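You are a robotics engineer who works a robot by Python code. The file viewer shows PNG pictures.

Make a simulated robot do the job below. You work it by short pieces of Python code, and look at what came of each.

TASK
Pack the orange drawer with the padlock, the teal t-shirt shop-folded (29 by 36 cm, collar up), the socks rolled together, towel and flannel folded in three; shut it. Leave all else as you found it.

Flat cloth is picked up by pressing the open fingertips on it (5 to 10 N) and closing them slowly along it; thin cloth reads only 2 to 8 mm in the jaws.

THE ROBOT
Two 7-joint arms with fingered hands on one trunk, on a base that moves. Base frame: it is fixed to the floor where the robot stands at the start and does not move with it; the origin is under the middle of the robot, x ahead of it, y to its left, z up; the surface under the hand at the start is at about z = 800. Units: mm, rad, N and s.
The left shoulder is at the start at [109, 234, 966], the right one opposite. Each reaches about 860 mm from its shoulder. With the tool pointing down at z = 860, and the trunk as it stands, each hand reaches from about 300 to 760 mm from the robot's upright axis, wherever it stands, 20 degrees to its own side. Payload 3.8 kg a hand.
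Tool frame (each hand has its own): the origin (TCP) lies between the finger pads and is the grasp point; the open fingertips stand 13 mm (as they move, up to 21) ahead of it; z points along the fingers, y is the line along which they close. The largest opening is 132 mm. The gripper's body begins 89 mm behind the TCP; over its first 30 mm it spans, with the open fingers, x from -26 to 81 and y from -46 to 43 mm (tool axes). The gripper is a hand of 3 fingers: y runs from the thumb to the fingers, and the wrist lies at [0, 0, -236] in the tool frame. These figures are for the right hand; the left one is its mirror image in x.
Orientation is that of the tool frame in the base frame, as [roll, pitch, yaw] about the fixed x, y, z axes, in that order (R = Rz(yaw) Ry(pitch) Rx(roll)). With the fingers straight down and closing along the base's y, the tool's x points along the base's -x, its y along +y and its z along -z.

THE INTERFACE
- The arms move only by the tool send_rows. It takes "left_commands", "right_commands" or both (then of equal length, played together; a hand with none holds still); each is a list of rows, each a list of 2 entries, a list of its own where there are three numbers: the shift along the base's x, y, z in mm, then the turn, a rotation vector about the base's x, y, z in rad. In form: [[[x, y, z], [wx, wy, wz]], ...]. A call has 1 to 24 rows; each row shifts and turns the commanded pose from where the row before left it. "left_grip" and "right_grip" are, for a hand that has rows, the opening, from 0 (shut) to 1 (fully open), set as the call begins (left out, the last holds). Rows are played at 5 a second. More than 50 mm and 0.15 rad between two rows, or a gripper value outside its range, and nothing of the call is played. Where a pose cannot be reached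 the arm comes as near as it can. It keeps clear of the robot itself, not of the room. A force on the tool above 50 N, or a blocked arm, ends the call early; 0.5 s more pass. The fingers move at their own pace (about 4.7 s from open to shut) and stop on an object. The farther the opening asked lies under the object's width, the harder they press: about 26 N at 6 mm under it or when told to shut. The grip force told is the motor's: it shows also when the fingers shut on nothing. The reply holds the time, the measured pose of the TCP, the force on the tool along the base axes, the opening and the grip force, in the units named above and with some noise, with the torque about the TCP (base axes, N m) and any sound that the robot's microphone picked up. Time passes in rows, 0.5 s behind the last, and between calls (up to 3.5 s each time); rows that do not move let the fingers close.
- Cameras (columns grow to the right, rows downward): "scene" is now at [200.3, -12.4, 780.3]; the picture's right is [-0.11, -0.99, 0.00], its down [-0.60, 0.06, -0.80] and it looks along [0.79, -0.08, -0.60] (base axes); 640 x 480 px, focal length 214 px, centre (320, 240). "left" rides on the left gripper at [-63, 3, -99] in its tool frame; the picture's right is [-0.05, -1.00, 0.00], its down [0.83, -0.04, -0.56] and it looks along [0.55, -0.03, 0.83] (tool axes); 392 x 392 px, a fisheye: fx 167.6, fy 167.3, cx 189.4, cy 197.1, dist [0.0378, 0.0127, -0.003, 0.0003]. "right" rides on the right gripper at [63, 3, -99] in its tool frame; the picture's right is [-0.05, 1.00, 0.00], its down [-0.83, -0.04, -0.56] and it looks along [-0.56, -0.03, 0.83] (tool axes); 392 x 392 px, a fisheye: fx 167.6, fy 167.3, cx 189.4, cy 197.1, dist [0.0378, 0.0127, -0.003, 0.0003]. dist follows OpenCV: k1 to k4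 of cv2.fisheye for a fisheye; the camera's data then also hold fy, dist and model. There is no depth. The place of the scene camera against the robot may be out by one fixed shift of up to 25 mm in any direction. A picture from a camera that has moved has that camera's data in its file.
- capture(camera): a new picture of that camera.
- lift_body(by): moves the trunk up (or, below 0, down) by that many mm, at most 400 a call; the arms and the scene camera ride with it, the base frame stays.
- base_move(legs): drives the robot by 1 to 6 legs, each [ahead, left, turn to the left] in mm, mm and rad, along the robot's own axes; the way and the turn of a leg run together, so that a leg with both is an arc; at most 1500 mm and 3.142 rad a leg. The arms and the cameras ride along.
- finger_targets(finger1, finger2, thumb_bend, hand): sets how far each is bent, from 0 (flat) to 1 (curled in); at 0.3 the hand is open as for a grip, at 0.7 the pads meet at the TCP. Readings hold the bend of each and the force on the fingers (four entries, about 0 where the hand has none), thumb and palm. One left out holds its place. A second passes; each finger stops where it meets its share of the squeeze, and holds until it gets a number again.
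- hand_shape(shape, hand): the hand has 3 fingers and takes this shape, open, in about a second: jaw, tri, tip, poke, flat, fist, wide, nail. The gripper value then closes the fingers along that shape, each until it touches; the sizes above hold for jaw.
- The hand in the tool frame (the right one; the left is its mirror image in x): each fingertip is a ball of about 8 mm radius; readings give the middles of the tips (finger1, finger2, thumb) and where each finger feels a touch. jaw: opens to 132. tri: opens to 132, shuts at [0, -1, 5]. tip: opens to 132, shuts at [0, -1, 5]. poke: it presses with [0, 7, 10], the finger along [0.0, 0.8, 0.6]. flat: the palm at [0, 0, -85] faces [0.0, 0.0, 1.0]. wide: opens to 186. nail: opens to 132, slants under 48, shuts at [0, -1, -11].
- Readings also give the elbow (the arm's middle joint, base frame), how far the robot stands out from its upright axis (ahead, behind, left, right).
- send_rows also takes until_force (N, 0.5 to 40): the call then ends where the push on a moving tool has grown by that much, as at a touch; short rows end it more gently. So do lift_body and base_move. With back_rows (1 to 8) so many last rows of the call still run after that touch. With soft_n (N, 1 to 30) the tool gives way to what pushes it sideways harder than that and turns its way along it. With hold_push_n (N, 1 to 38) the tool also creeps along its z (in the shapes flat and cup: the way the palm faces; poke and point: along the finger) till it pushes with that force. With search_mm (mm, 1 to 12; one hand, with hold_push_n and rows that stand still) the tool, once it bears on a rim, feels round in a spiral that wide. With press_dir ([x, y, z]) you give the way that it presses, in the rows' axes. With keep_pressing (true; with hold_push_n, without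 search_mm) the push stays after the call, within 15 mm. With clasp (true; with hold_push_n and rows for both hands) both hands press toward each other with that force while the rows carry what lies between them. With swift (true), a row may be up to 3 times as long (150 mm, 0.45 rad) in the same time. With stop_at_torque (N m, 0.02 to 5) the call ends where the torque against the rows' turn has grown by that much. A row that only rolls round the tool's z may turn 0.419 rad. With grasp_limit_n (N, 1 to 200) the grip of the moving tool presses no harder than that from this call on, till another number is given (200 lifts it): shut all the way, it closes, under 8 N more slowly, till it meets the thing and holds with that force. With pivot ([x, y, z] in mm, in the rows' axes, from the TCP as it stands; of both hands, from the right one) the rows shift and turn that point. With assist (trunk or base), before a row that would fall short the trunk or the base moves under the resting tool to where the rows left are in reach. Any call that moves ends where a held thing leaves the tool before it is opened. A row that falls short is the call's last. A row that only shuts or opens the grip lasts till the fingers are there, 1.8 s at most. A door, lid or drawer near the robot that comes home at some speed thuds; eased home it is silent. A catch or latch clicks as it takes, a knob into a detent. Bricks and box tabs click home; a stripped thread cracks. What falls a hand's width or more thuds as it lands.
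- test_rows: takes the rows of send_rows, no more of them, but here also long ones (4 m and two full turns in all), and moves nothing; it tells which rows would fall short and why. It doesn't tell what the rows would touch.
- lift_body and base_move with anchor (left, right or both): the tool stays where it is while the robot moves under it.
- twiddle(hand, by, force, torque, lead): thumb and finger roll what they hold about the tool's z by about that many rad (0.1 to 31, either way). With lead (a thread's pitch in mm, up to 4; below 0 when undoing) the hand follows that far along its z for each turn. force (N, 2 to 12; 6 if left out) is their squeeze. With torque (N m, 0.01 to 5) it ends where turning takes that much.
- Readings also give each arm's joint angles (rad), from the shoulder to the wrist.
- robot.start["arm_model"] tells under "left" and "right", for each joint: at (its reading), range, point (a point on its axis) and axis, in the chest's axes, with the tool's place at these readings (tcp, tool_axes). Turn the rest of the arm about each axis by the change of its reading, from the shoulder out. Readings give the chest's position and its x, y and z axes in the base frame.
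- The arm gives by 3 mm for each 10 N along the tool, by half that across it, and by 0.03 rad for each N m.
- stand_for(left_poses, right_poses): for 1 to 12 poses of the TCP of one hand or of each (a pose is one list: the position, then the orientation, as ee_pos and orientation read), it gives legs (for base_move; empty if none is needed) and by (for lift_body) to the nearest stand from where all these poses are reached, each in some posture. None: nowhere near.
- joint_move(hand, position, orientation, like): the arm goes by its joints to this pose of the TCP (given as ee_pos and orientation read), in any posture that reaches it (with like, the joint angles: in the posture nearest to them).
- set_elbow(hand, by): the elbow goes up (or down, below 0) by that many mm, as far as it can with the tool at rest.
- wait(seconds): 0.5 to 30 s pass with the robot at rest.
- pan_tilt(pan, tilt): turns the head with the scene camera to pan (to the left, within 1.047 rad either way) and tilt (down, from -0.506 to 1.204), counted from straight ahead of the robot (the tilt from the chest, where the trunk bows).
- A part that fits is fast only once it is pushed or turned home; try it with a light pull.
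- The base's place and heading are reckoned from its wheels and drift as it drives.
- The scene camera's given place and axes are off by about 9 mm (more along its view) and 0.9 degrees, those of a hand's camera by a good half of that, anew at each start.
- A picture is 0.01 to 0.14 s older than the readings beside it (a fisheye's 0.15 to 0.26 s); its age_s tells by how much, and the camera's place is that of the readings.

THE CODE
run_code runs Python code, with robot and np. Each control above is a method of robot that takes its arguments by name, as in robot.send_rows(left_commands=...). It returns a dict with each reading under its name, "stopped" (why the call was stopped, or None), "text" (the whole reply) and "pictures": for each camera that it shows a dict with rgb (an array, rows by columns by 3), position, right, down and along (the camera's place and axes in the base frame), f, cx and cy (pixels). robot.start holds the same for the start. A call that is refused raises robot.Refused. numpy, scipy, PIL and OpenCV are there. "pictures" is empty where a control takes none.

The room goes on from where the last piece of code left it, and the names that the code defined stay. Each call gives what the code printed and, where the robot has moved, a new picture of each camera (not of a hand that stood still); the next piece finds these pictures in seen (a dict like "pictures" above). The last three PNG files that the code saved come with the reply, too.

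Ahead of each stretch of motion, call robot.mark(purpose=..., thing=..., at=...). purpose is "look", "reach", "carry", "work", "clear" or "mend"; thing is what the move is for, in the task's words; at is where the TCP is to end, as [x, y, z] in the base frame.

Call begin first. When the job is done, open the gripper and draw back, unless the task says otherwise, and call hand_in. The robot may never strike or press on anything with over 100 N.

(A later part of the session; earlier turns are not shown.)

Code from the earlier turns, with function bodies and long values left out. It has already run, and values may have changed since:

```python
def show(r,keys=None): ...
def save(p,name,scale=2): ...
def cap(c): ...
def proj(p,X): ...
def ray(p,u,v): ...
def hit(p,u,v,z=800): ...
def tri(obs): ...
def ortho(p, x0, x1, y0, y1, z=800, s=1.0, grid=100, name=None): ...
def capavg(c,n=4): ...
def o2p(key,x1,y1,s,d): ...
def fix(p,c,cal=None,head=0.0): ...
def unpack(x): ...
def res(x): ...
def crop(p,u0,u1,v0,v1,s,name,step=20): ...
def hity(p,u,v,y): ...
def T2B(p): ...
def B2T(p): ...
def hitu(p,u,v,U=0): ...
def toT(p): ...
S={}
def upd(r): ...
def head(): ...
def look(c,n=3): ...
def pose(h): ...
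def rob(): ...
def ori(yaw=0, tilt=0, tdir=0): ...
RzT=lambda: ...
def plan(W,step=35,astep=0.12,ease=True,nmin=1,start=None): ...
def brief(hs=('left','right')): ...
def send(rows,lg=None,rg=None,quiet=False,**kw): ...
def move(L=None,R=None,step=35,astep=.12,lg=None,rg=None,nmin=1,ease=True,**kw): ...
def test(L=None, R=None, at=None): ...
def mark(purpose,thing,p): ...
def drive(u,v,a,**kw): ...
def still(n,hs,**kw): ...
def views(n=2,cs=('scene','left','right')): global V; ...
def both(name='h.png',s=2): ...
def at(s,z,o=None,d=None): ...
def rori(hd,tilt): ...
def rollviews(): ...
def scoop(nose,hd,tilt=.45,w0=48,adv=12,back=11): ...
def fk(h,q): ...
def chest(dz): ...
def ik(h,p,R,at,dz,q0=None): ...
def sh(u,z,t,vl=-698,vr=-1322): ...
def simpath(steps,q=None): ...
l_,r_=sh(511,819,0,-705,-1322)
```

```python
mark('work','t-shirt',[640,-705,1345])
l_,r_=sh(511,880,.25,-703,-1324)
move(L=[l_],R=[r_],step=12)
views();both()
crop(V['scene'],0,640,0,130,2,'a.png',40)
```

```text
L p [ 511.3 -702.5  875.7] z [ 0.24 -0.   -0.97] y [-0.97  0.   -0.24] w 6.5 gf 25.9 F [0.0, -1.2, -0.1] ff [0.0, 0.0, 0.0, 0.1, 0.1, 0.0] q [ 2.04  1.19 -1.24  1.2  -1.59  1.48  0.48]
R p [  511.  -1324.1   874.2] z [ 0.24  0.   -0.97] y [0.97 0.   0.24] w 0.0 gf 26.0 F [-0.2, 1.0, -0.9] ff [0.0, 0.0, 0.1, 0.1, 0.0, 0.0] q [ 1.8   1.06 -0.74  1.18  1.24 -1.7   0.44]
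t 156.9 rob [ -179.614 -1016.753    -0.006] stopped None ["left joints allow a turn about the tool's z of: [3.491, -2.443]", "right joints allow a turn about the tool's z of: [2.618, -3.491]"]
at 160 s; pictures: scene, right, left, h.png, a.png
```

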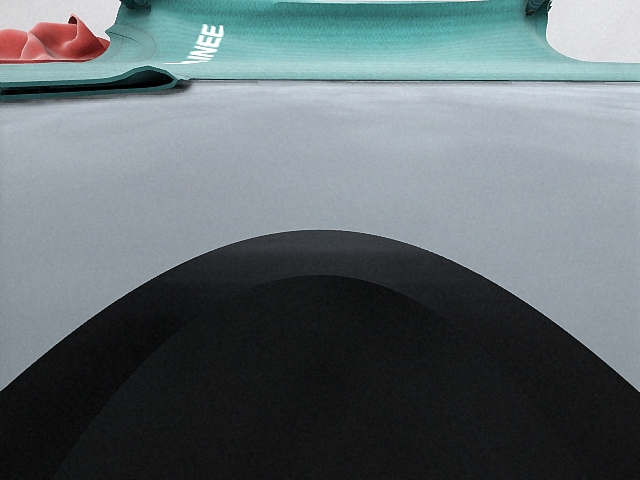

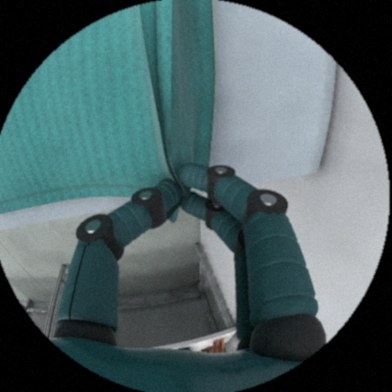

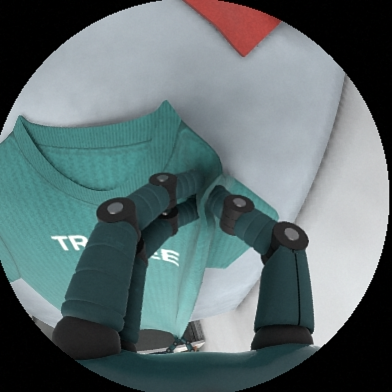

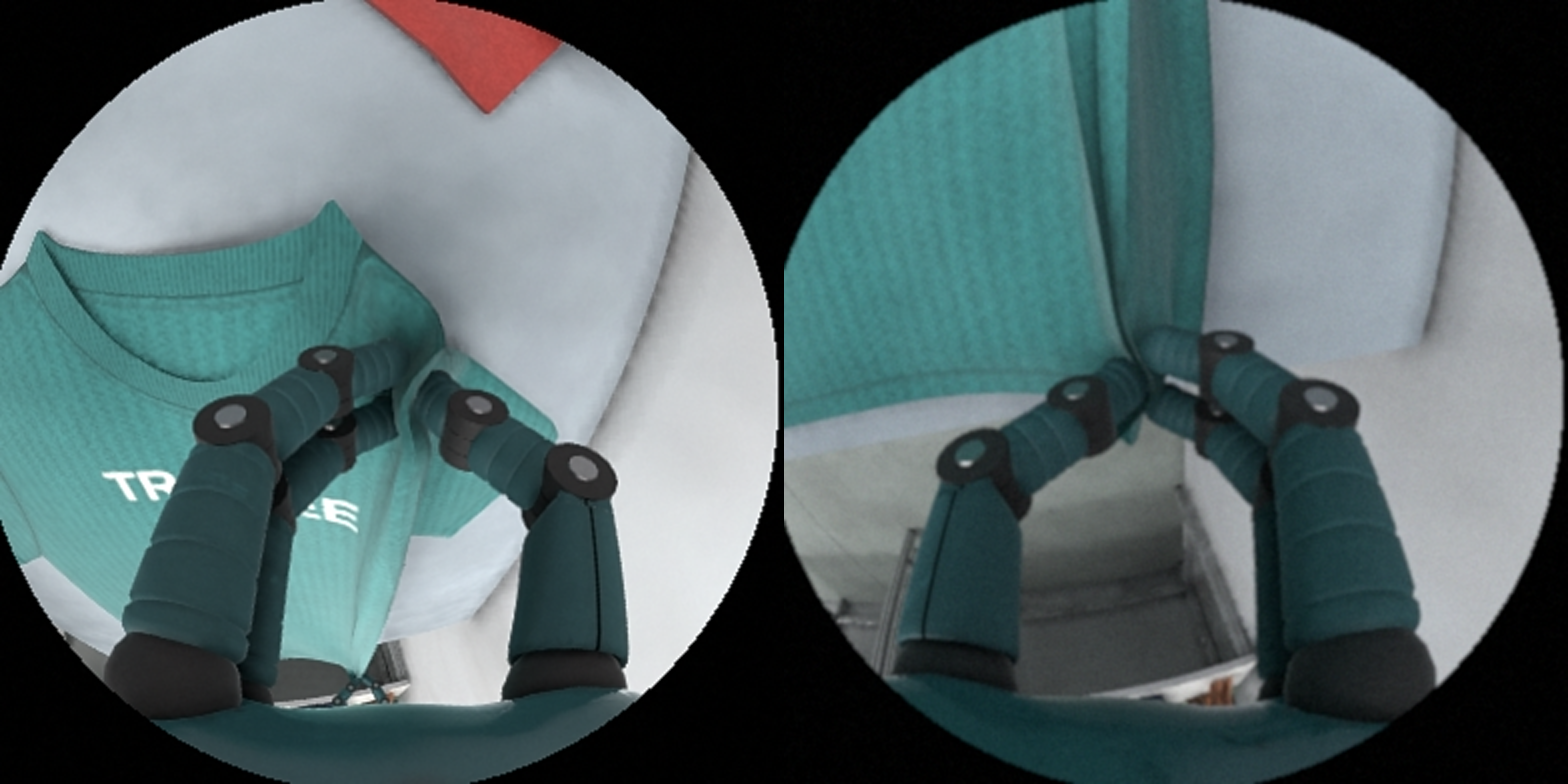

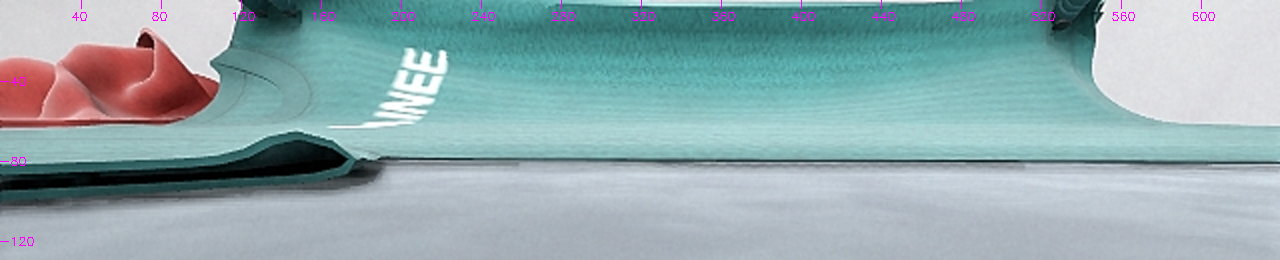

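```python
l_,r_=sh(511,915,.55,-703,-1324)
move(L=[l_],R=[r_],step=20,quiet=True)
upd(robot.lift_body(by=float(S['trunk travel left (down, up)'][1])-1));brief();print(S['chest position'],S['trunk travel left (down, up)'])
upd(robot.pan_tilt(pan=0,tilt=0.25))
views();both()
```

```text
L p [ 512.2 -703.1 1075.8] z [ 0.53  0.01 -0.85] y [-0.85 -0.   -0.53] w 6.5 gf 26.0 F [0.2, -1.0, -0.3] ff [0.0, 0.0, 0.0, 0.0, 0.0, 0.0] q [ 1.52  1.01 -1.04  1.17 -1.86  1.28  0.5 ]
R p [  512.1 -1324.8  1076.3] z [ 0.52  0.   -0.85] y [ 0.85 -0.01  0.52] w 0.0 gf 25.4 F [0.5, 0.9, -1.0] ff [0.0, 0.0, 0.0, 0.1, 0.1, 0.1] q [ 1.32  0.82 -0.51  1.13  0.92 -1.52  0.36]
t 168.9 rob [ -179.5   -1016.838    -0.006] stopped None []
[4.2, -527.9, 1182.9] [-480.0, 1.0]
at 171 s; pictures: scene, right, left, h.png
```

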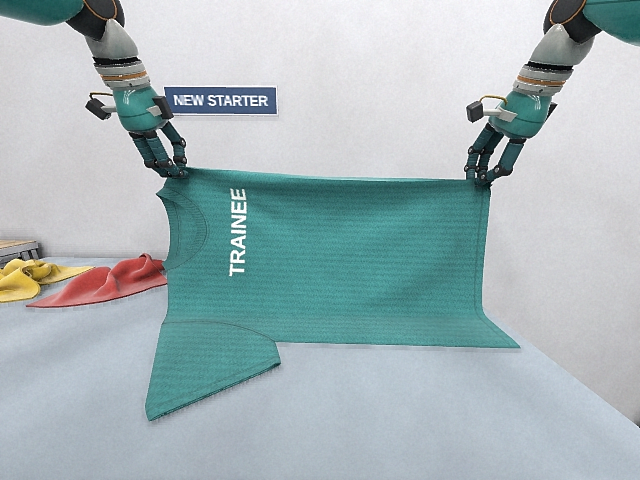

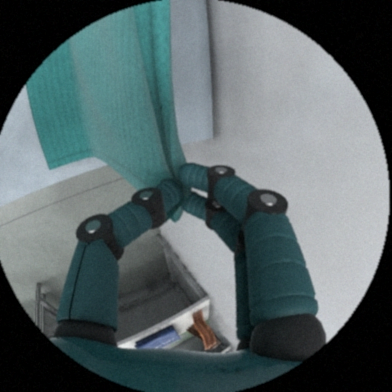

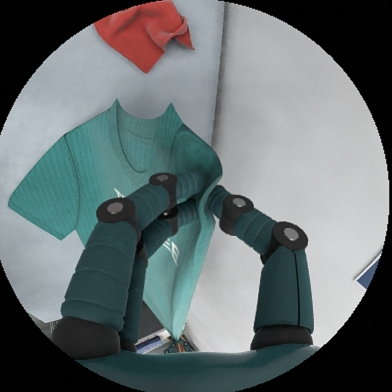

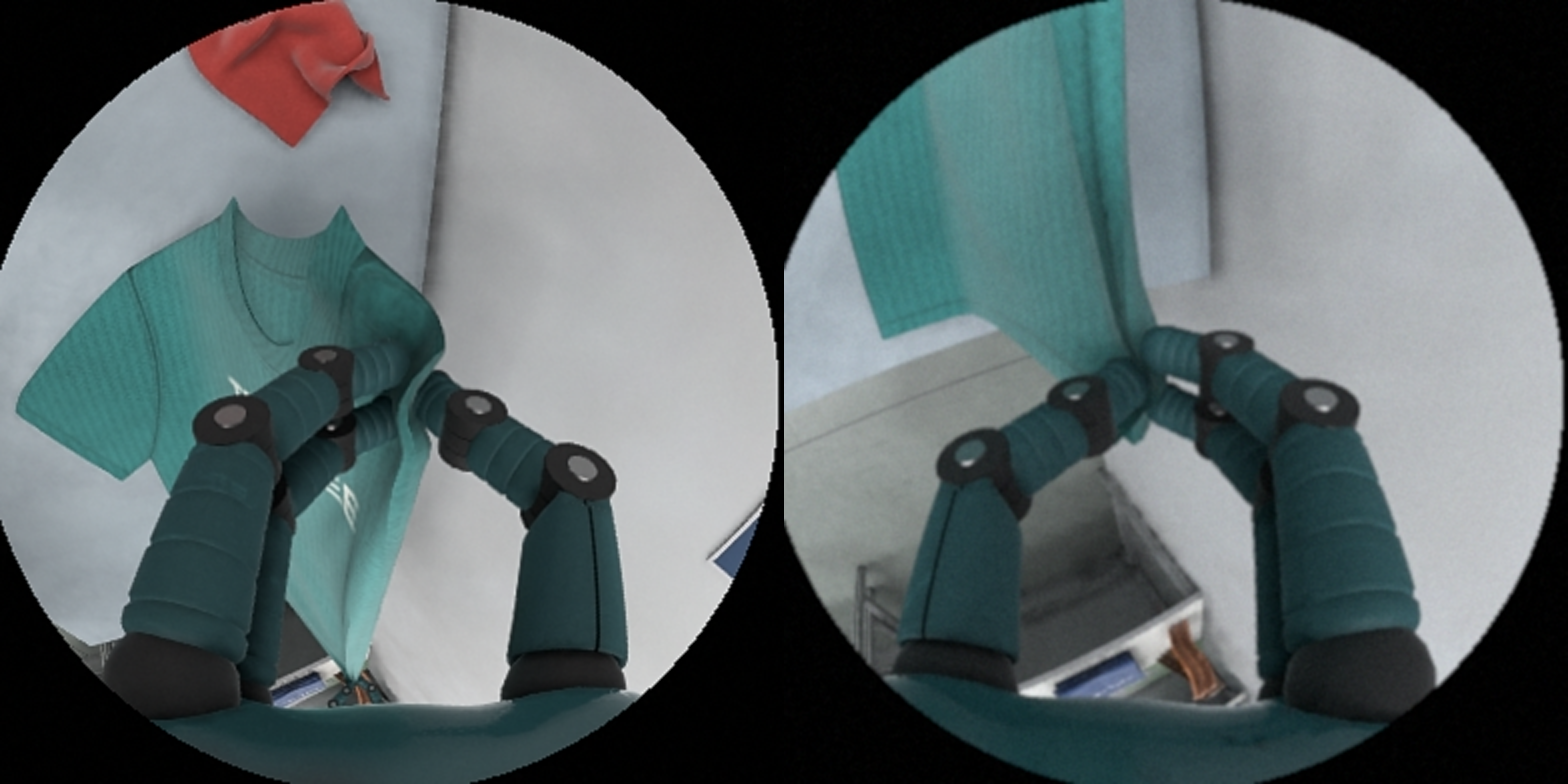

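```python
a=[sh(570,1200,.9,-703,-1325),sh(635,1322,1.25,-703,-1325)]
test(L=[x[0] for x in a],R=[x[1] for x in a])
move(L=[x[0] for x in a],R=[x[1] for x in a],step=22)
views();both()
crop(V['scene'],100,560,40,340,3,'a.png',40)
```

```text
every row is in reach
L p [ 634.4 -702.7 1322.7] z [ 0.95 -0.   -0.32] y [-0.32  0.   -0.95] w 6.5 gf 25.9 F [0.4, -1.2, -0.8] ff [0.0, 0.1, 0.0, 0.1, 0.1, 0.0] q [ 1.77  0.85 -0.94  0.72 -2.08  0.79  0.33]
R p [  634.4 -1325.1  1322.9] z [ 0.95  0.   -0.32] y [0.32 0.   0.95] w 0.0 gf 25.9 F [0.3, 1.3, -0.1] ff [0.1, 0.1, 0.1, 0.1, 0.1, 0.1] q [ 1.68  0.7  -0.44  0.68  0.71 -0.91  0.16]
t 173.8 rob [ -179.713 -1016.767    -0.006] stopped None ["left joints allow a turn about the tool's z of: [3.316, -2.793]", "right joints allow a turn about the tool's z of: [3.142, -3.316]"]
at 176 s; pictures: scene, right, left, h.png, a.png
```

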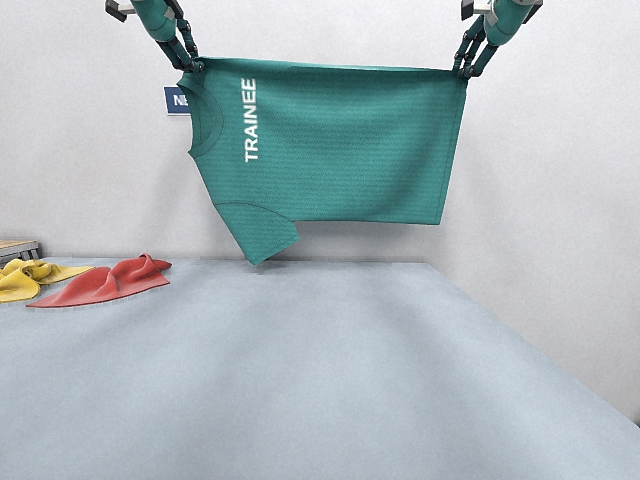

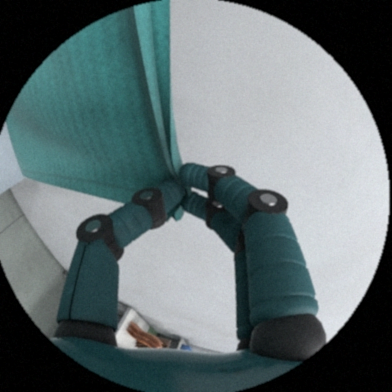

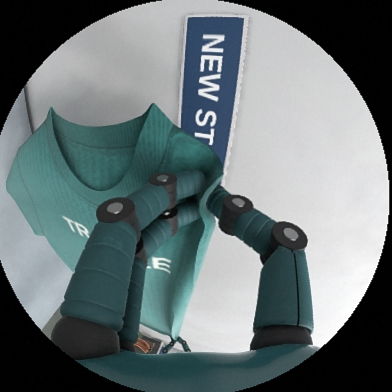

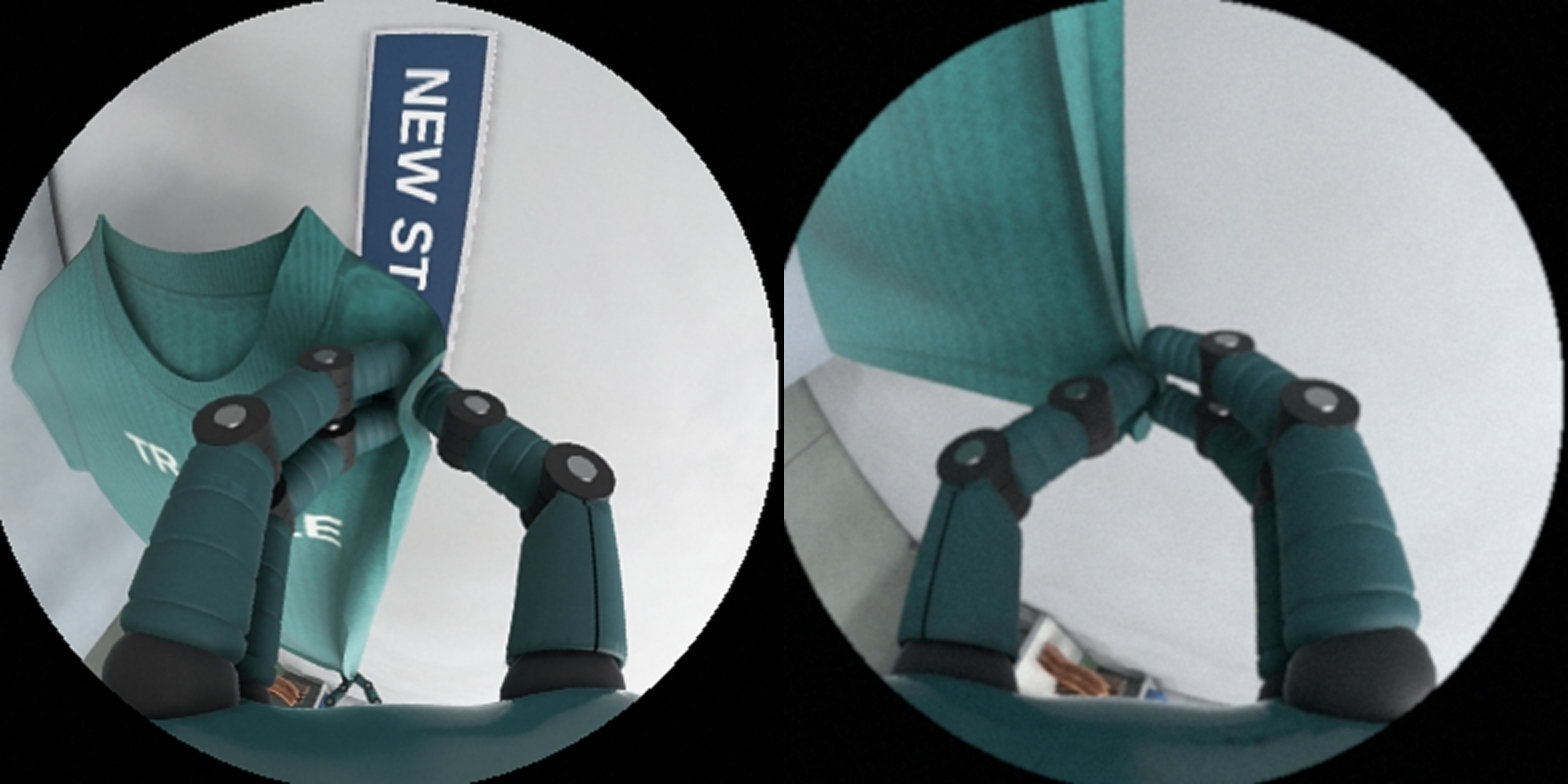

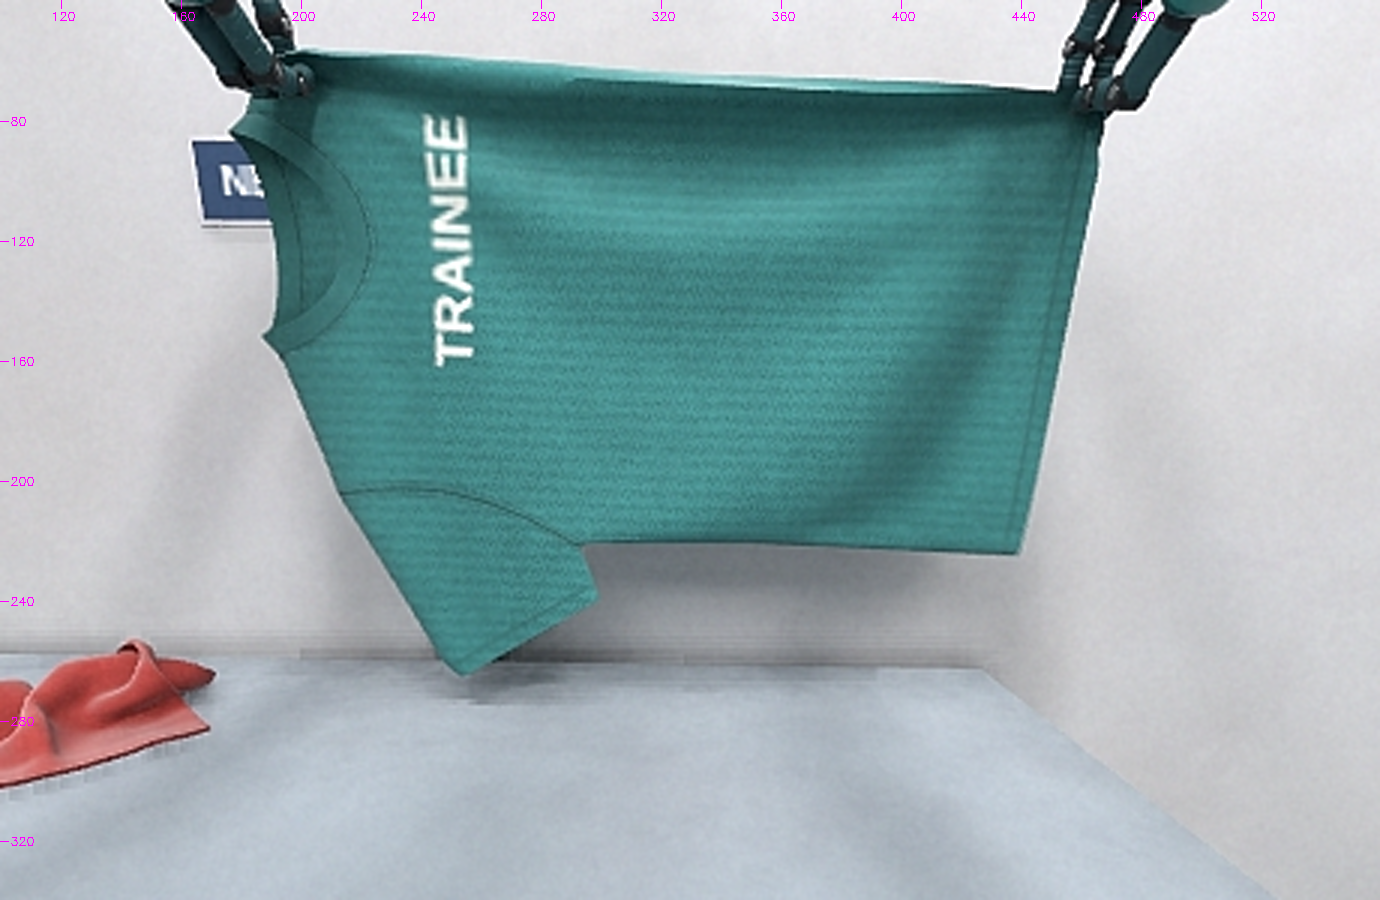

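```python
mark('work','t-shirt',[55,-703,835])
a=[sh(610,1298,1.22,-703,-1325),sh(520,1235,1.12,-703,-1325),sh(400,1130,1.0,-703,-1325)]
test(L=[x[0] for x in a],R=[x[1] for x in a])
move(L=[x[0] for x in a],R=[x[1] for x in a],step=20)
views();both()
a=[sh(250,1000,.8,-703,-1325),sh(120,885,.62,-703,-1325),sh(50,835,.55,-703,-1325)]
for ub in(-280,-320,-360): test(L=[x[0] for x in a],R=[x[1] for x in a],at=[ub,-1017,-.006])
```

```text
every row is in reach
L p [ 399.5 -703.4 1130.5] z [ 0.84  0.   -0.54] y [-0.54 -0.   -0.84] w 6.5 gf 26.2 F [0.4, -1.4, -0.7] ff [0.0, 0.1, 0.1, 0.1, 0.1, 0.0] q [ 1.27  1.5  -0.93  2.08 -2.26  1.05  1.12]
R p [  400.4 -1324.7  1129.7] z [ 0.84 -0.   -0.54] y [ 0.54 -0.    0.84] w 0.0 gf 26.1 F [-0.1, 1.6, -0.6] ff [0.1, 0.0, 0.0, 0.1, 0.0, 0.0] q [ 0.87  1.13 -0.28  2.04  0.77 -1.38  0.79]
t 180.0 rob [ -179.614 -1016.753    -0.006] stopped None ["left joints allow a turn about the tool's z of: [4.363, -2.793]", "right joints allow a turn about the tool's z of: [4.712, -4.189]"]
every row is in reach
every row is in reach
every row is in reach
at 181 s; pictures: scene, right, left, h.png
```

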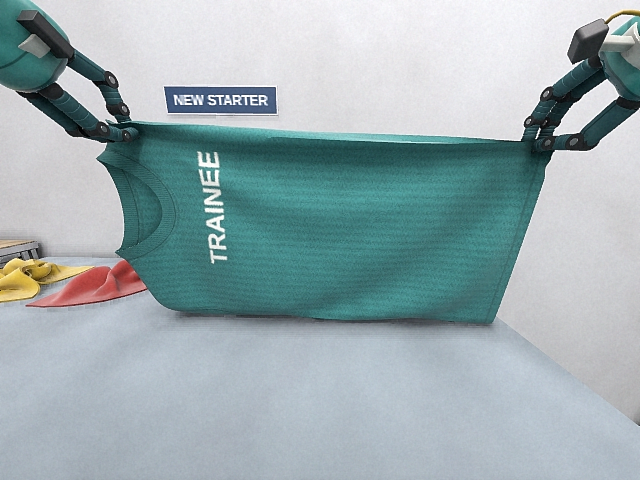

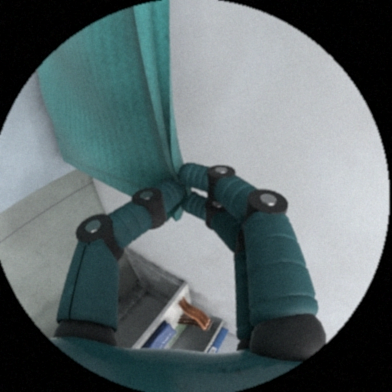

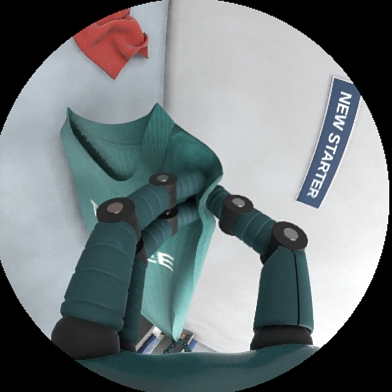

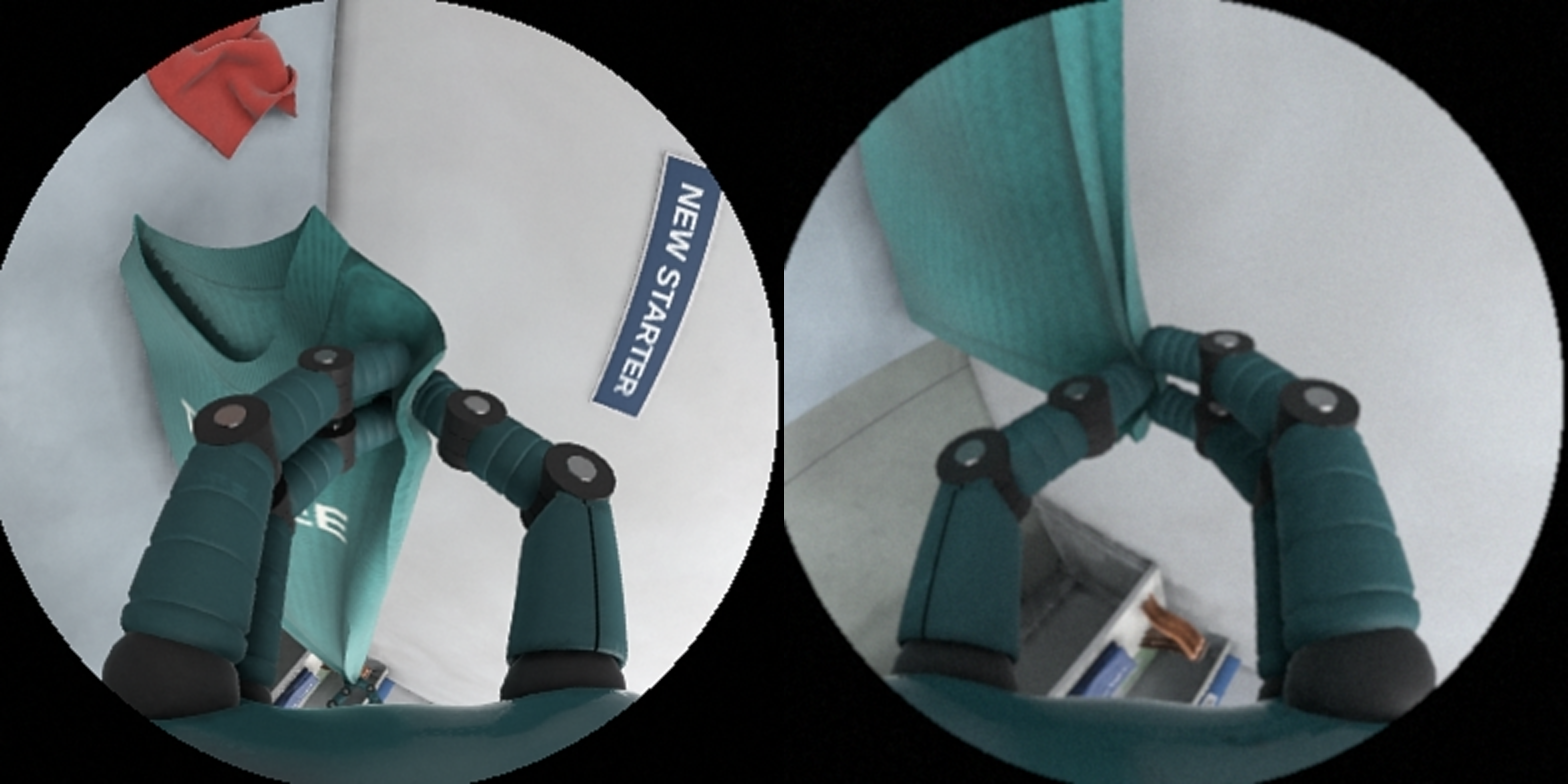

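```python
drive(-280,-1017,-.006)
a=[sh(215,1035,.82,-703,-1325),sh(120,925,.66,-703,-1325),sh(62,860,.56,-703,-1325)]
test(L=[x[0] for x in a],R=[x[1] for x in a])
move(L=[x[0] for x in a],R=[x[1] for x in a],step=18)
upd(robot.pan_tilt(pan=0,tilt=0.7))
views();both()
ortho(V['scene'],-50,800,-1420,-550,z=803,s=1.25,grid=50,name='a.png');
```

```text
L p [ 297.7 -701.6 1129.4] z [ 0.84  0.   -0.54] y [-0.54 -0.   -0.84] w 6.5 gf 26.1 F [0.4, -1.6, -0.8] ff [0.1, 0.1, 0.1, 0.0, 0.0, 0.1] q [ 1.27  1.5  -0.93  2.07 -2.26  1.05  1.12]
R p [  299.1 -1323.2  1129.4] z [ 0.84 -0.   -0.54] y [ 0.54 -0.    0.84] w 0.0 gf 26.4 F [0.3, 1.0, -0.7] ff [0.0, 0.0, 0.1, 0.0, 0.0, 0.0] q [ 0.87  1.13 -0.28  2.04  0.77 -1.38  0.79]
t 182.9 rob [ -281.296 -1010.683    -0.002] stopped None []
every row is in reach
L p [  61.1 -703.3  860.4] z [ 0.53  0.   -0.85] y [-0.85 -0.   -0.53] w 6.5 gf 26.2 F [0.3, -1.6, -0.1] ff [0.0, 0.1, 0.0, 0.0, 0.0, 0.1] q [ 0.16  1.38 -0.48  2.51 -2.57  1.23  1.18]
R p [   61.4 -1324.7   860.6] z [ 0.53  0.   -0.85] y [ 0.85 -0.    0.53] w 0.0 gf 25.2 F [0.0, 0.9, -0.1] ff [0.1, 0.0, 0.1, 0.1, 0.0, 0.0] q [ 0.05  1.22 -0.3   2.5   0.59 -1.31  1.  ]
t 188.6 rob [ -281.508 -1010.612    -0.002] stopped None ["left joints allow a turn about the tool's z of: [4.189, -2.967]", "right joints allow a turn about the tool's z of: [3.316, -4.363]"]
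at 190 s; pictures: scene, right, left, h.png, a.png
```

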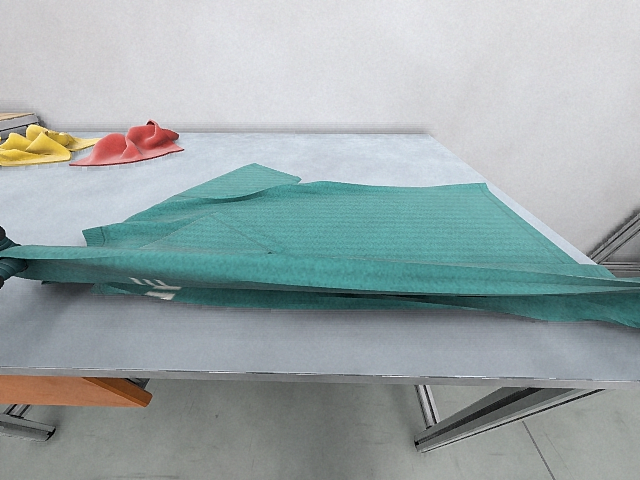

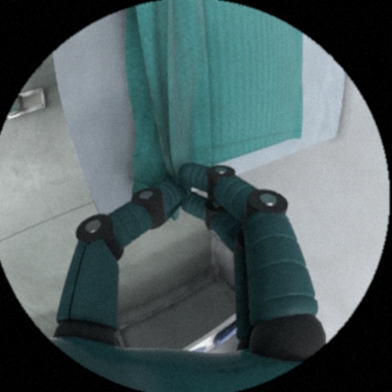

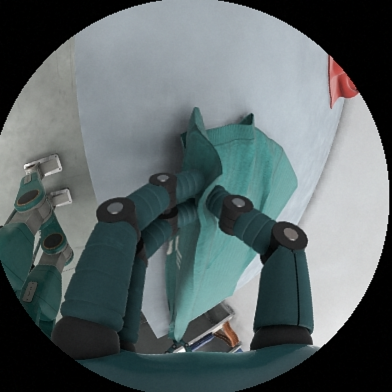

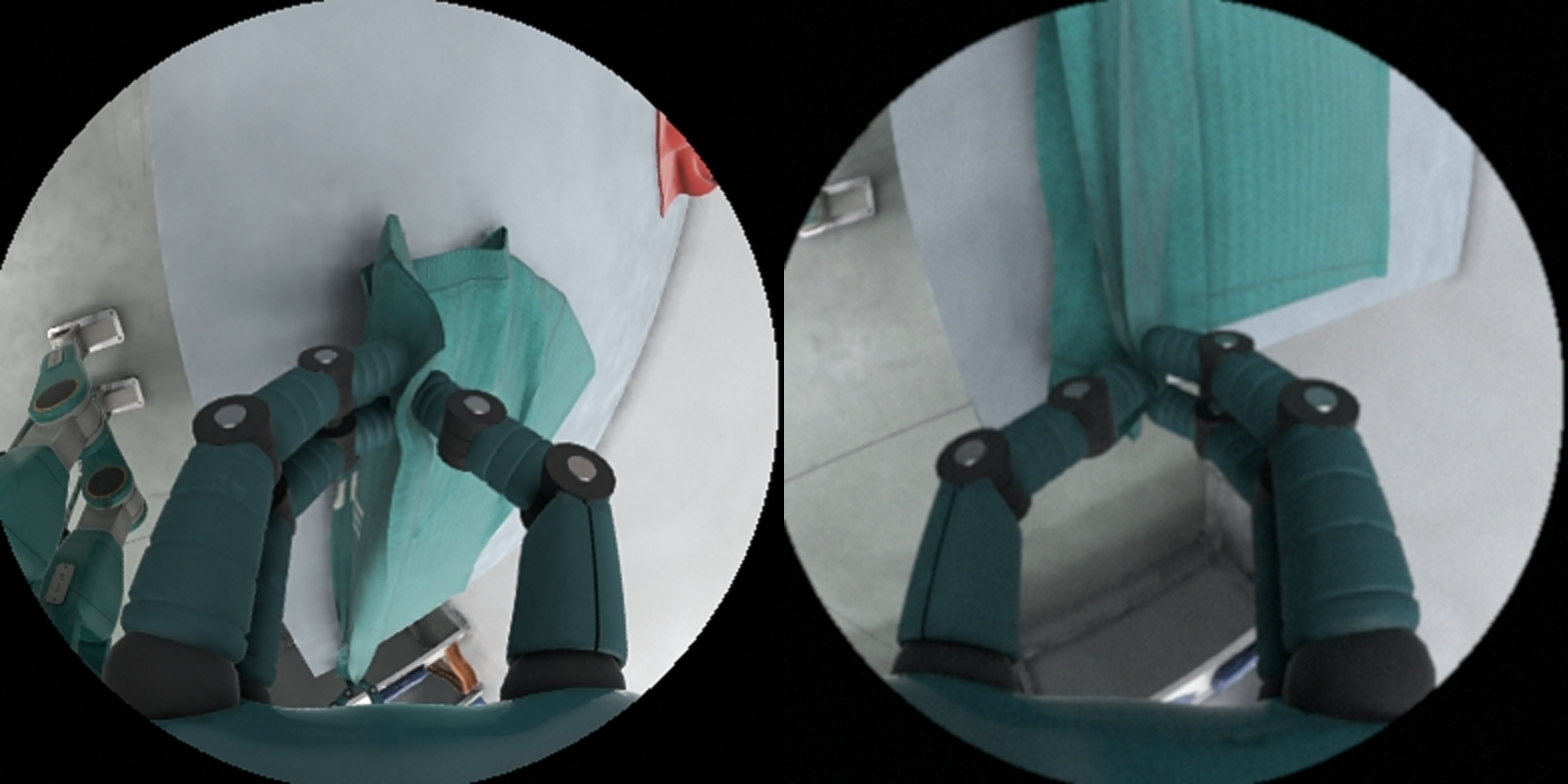

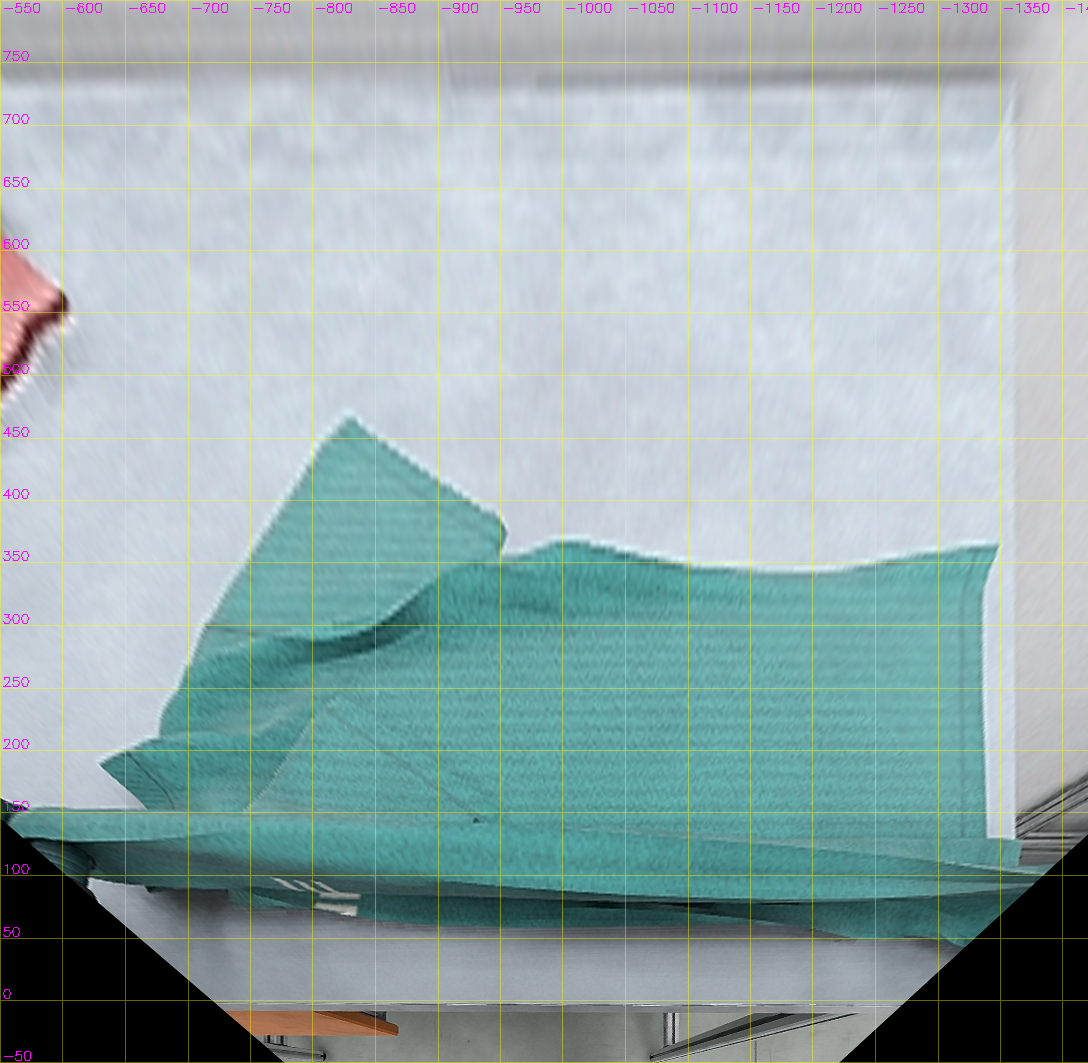

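```python
up=[sh(150,990,.7,-703,-1325),sh(330,1170,1.0,-703,-1325),sh(480,1295,1.25,-703,-1325),sh(572,1325,1.42,-703,-1325)]
dn=[sh(552,1298,1.38,-703,-1325),sh(420,1185,1.15,-703,-1325),sh(280,1055,.9,-703,-1325),sh(150,930,.62,-703,-1325),sh(75,860,.46,-703,-1325),sh(42,830,.4,-703,-1325)]
test(L=[x[0] for x in up+dn],R=[x[1] for x in up+dn])
```

```text
every row is in reach
at 190 s; pictures: scene
```

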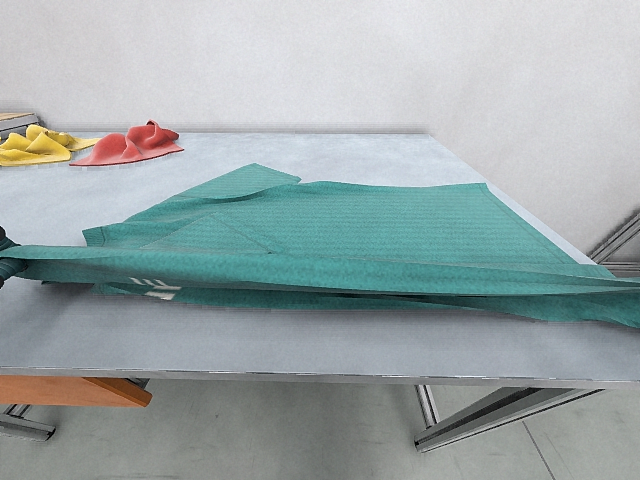

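```python
mark('mend','t-shirt',[572,-703,1325])
move(L=[x[0] for x in up],R=[x[1] for x in up],step=28)
views();both()
```

```text
L p [ 572.  -702.8 1325.6] z [ 0.99  0.01 -0.15] y [-0.15  0.01 -0.99] w 6.5 gf 26.1 F [0.1, -1.8, -1.0] ff [0.0, 0.0, 0.0, 0.0, 0.0, 0.0] q [ 1.73  0.64 -0.49  0.44 -2.4   0.57  0.09]
R p [  571.8 -1325.   1323.9] z [ 0.99 -0.01 -0.15] y [0.15 0.   0.99] w 0.0 gf 25.6 F [0.0, 1.2, -0.9] ff [0.0, 0.0, 0.0, 0.0, 0.0, 0.0] q [ 1.74  0.61 -0.43  0.4   0.73 -0.56  0.04]
t 197.2 rob [ -281.508 -1010.612    -0.002] stopped None ["left joints allow a turn about the tool's z of: [3.142, -3.142]", "right joints allow a turn about the tool's z of: [3.142, -3.142]"]
at 199 s; pictures: scene, right, left, h.png
```

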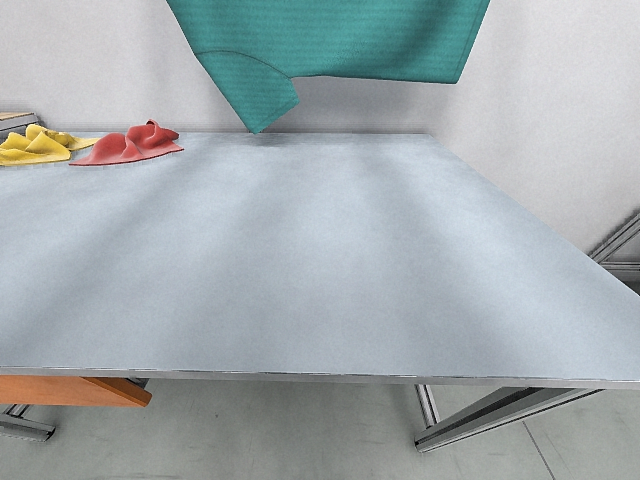

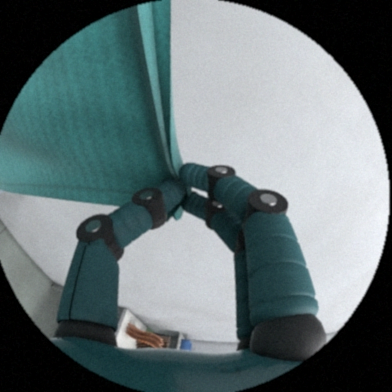

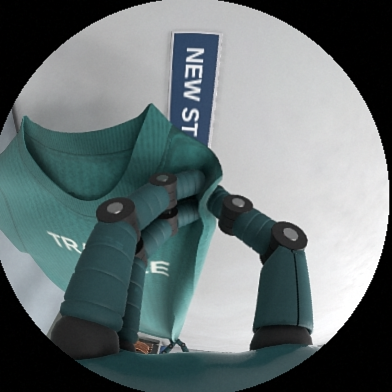

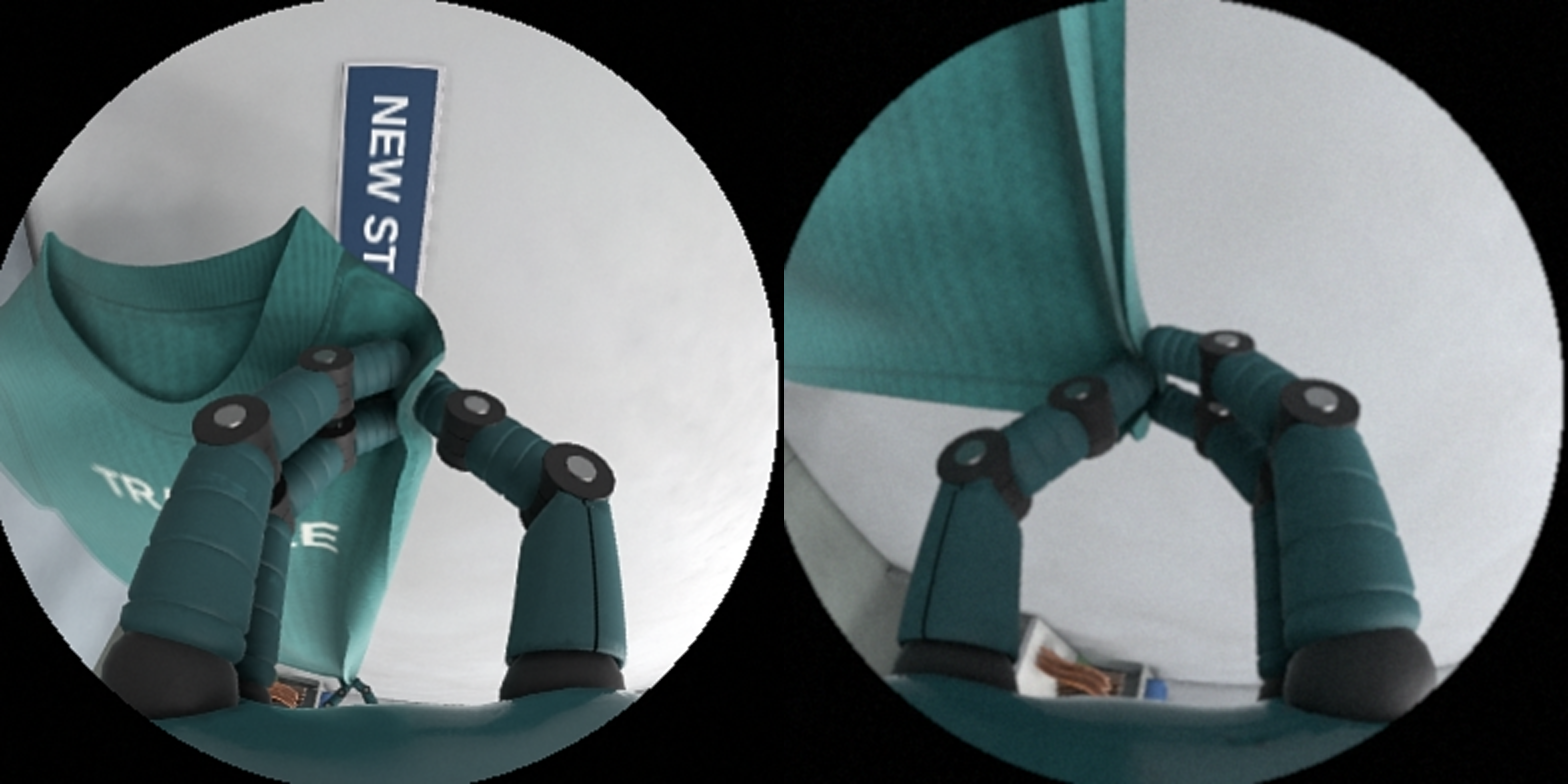

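```python
dn=[sh(566,1297,1.4,-703,-1325),sh(430,1180,1.15,-703,-1325),sh(285,1050,.9,-703,-1325),sh(150,928,.62,-703,-1325),sh(75,860,.46,-703,-1325)]
mark('mend','t-shirt',[42,-703,830])
move(L=[x[0] for x in dn],R=[x[1] for x in dn],step=18)
views();both()
ortho(V['scene'],-50,800,-1420,-550,z=803,s=1.25,grid=50,name='a.png');
```

```text
L p [  75.  -702.4  859.5] z [ 0.44 -0.   -0.9 ] y [-0.9  -0.01 -0.44] w 6.5 gf 25.9 F [0.3, -1.5, -0.1] ff [0.0, 0.0, 0.1, 0.1, 0.0, 0.1] q [ 0.2   1.24 -0.36  2.42 -2.39  1.38  1.  ]
R p [   75.7 -1324.4   859.6] z [ 0.45  0.01 -0.89] y [0.89 0.   0.45] w 0.0 gf 26.1 F [-0.1, 1.4, -0.5] ff [0.0, 0.1, 0.0, 0.1, 0.0, 0.1] q [ 0.19  1.23 -0.35  2.42  0.75 -1.37  0.97]
t 208.5 rob [ -281.508 -1010.612    -0.002] stopped None ["left joints allow a turn about the tool's z of: [4.363, -2.967]", "right joints allow a turn about the tool's z of: [3.142, -4.363]"]
at 209 s; pictures: scene, right, left, h.png, a.png
```

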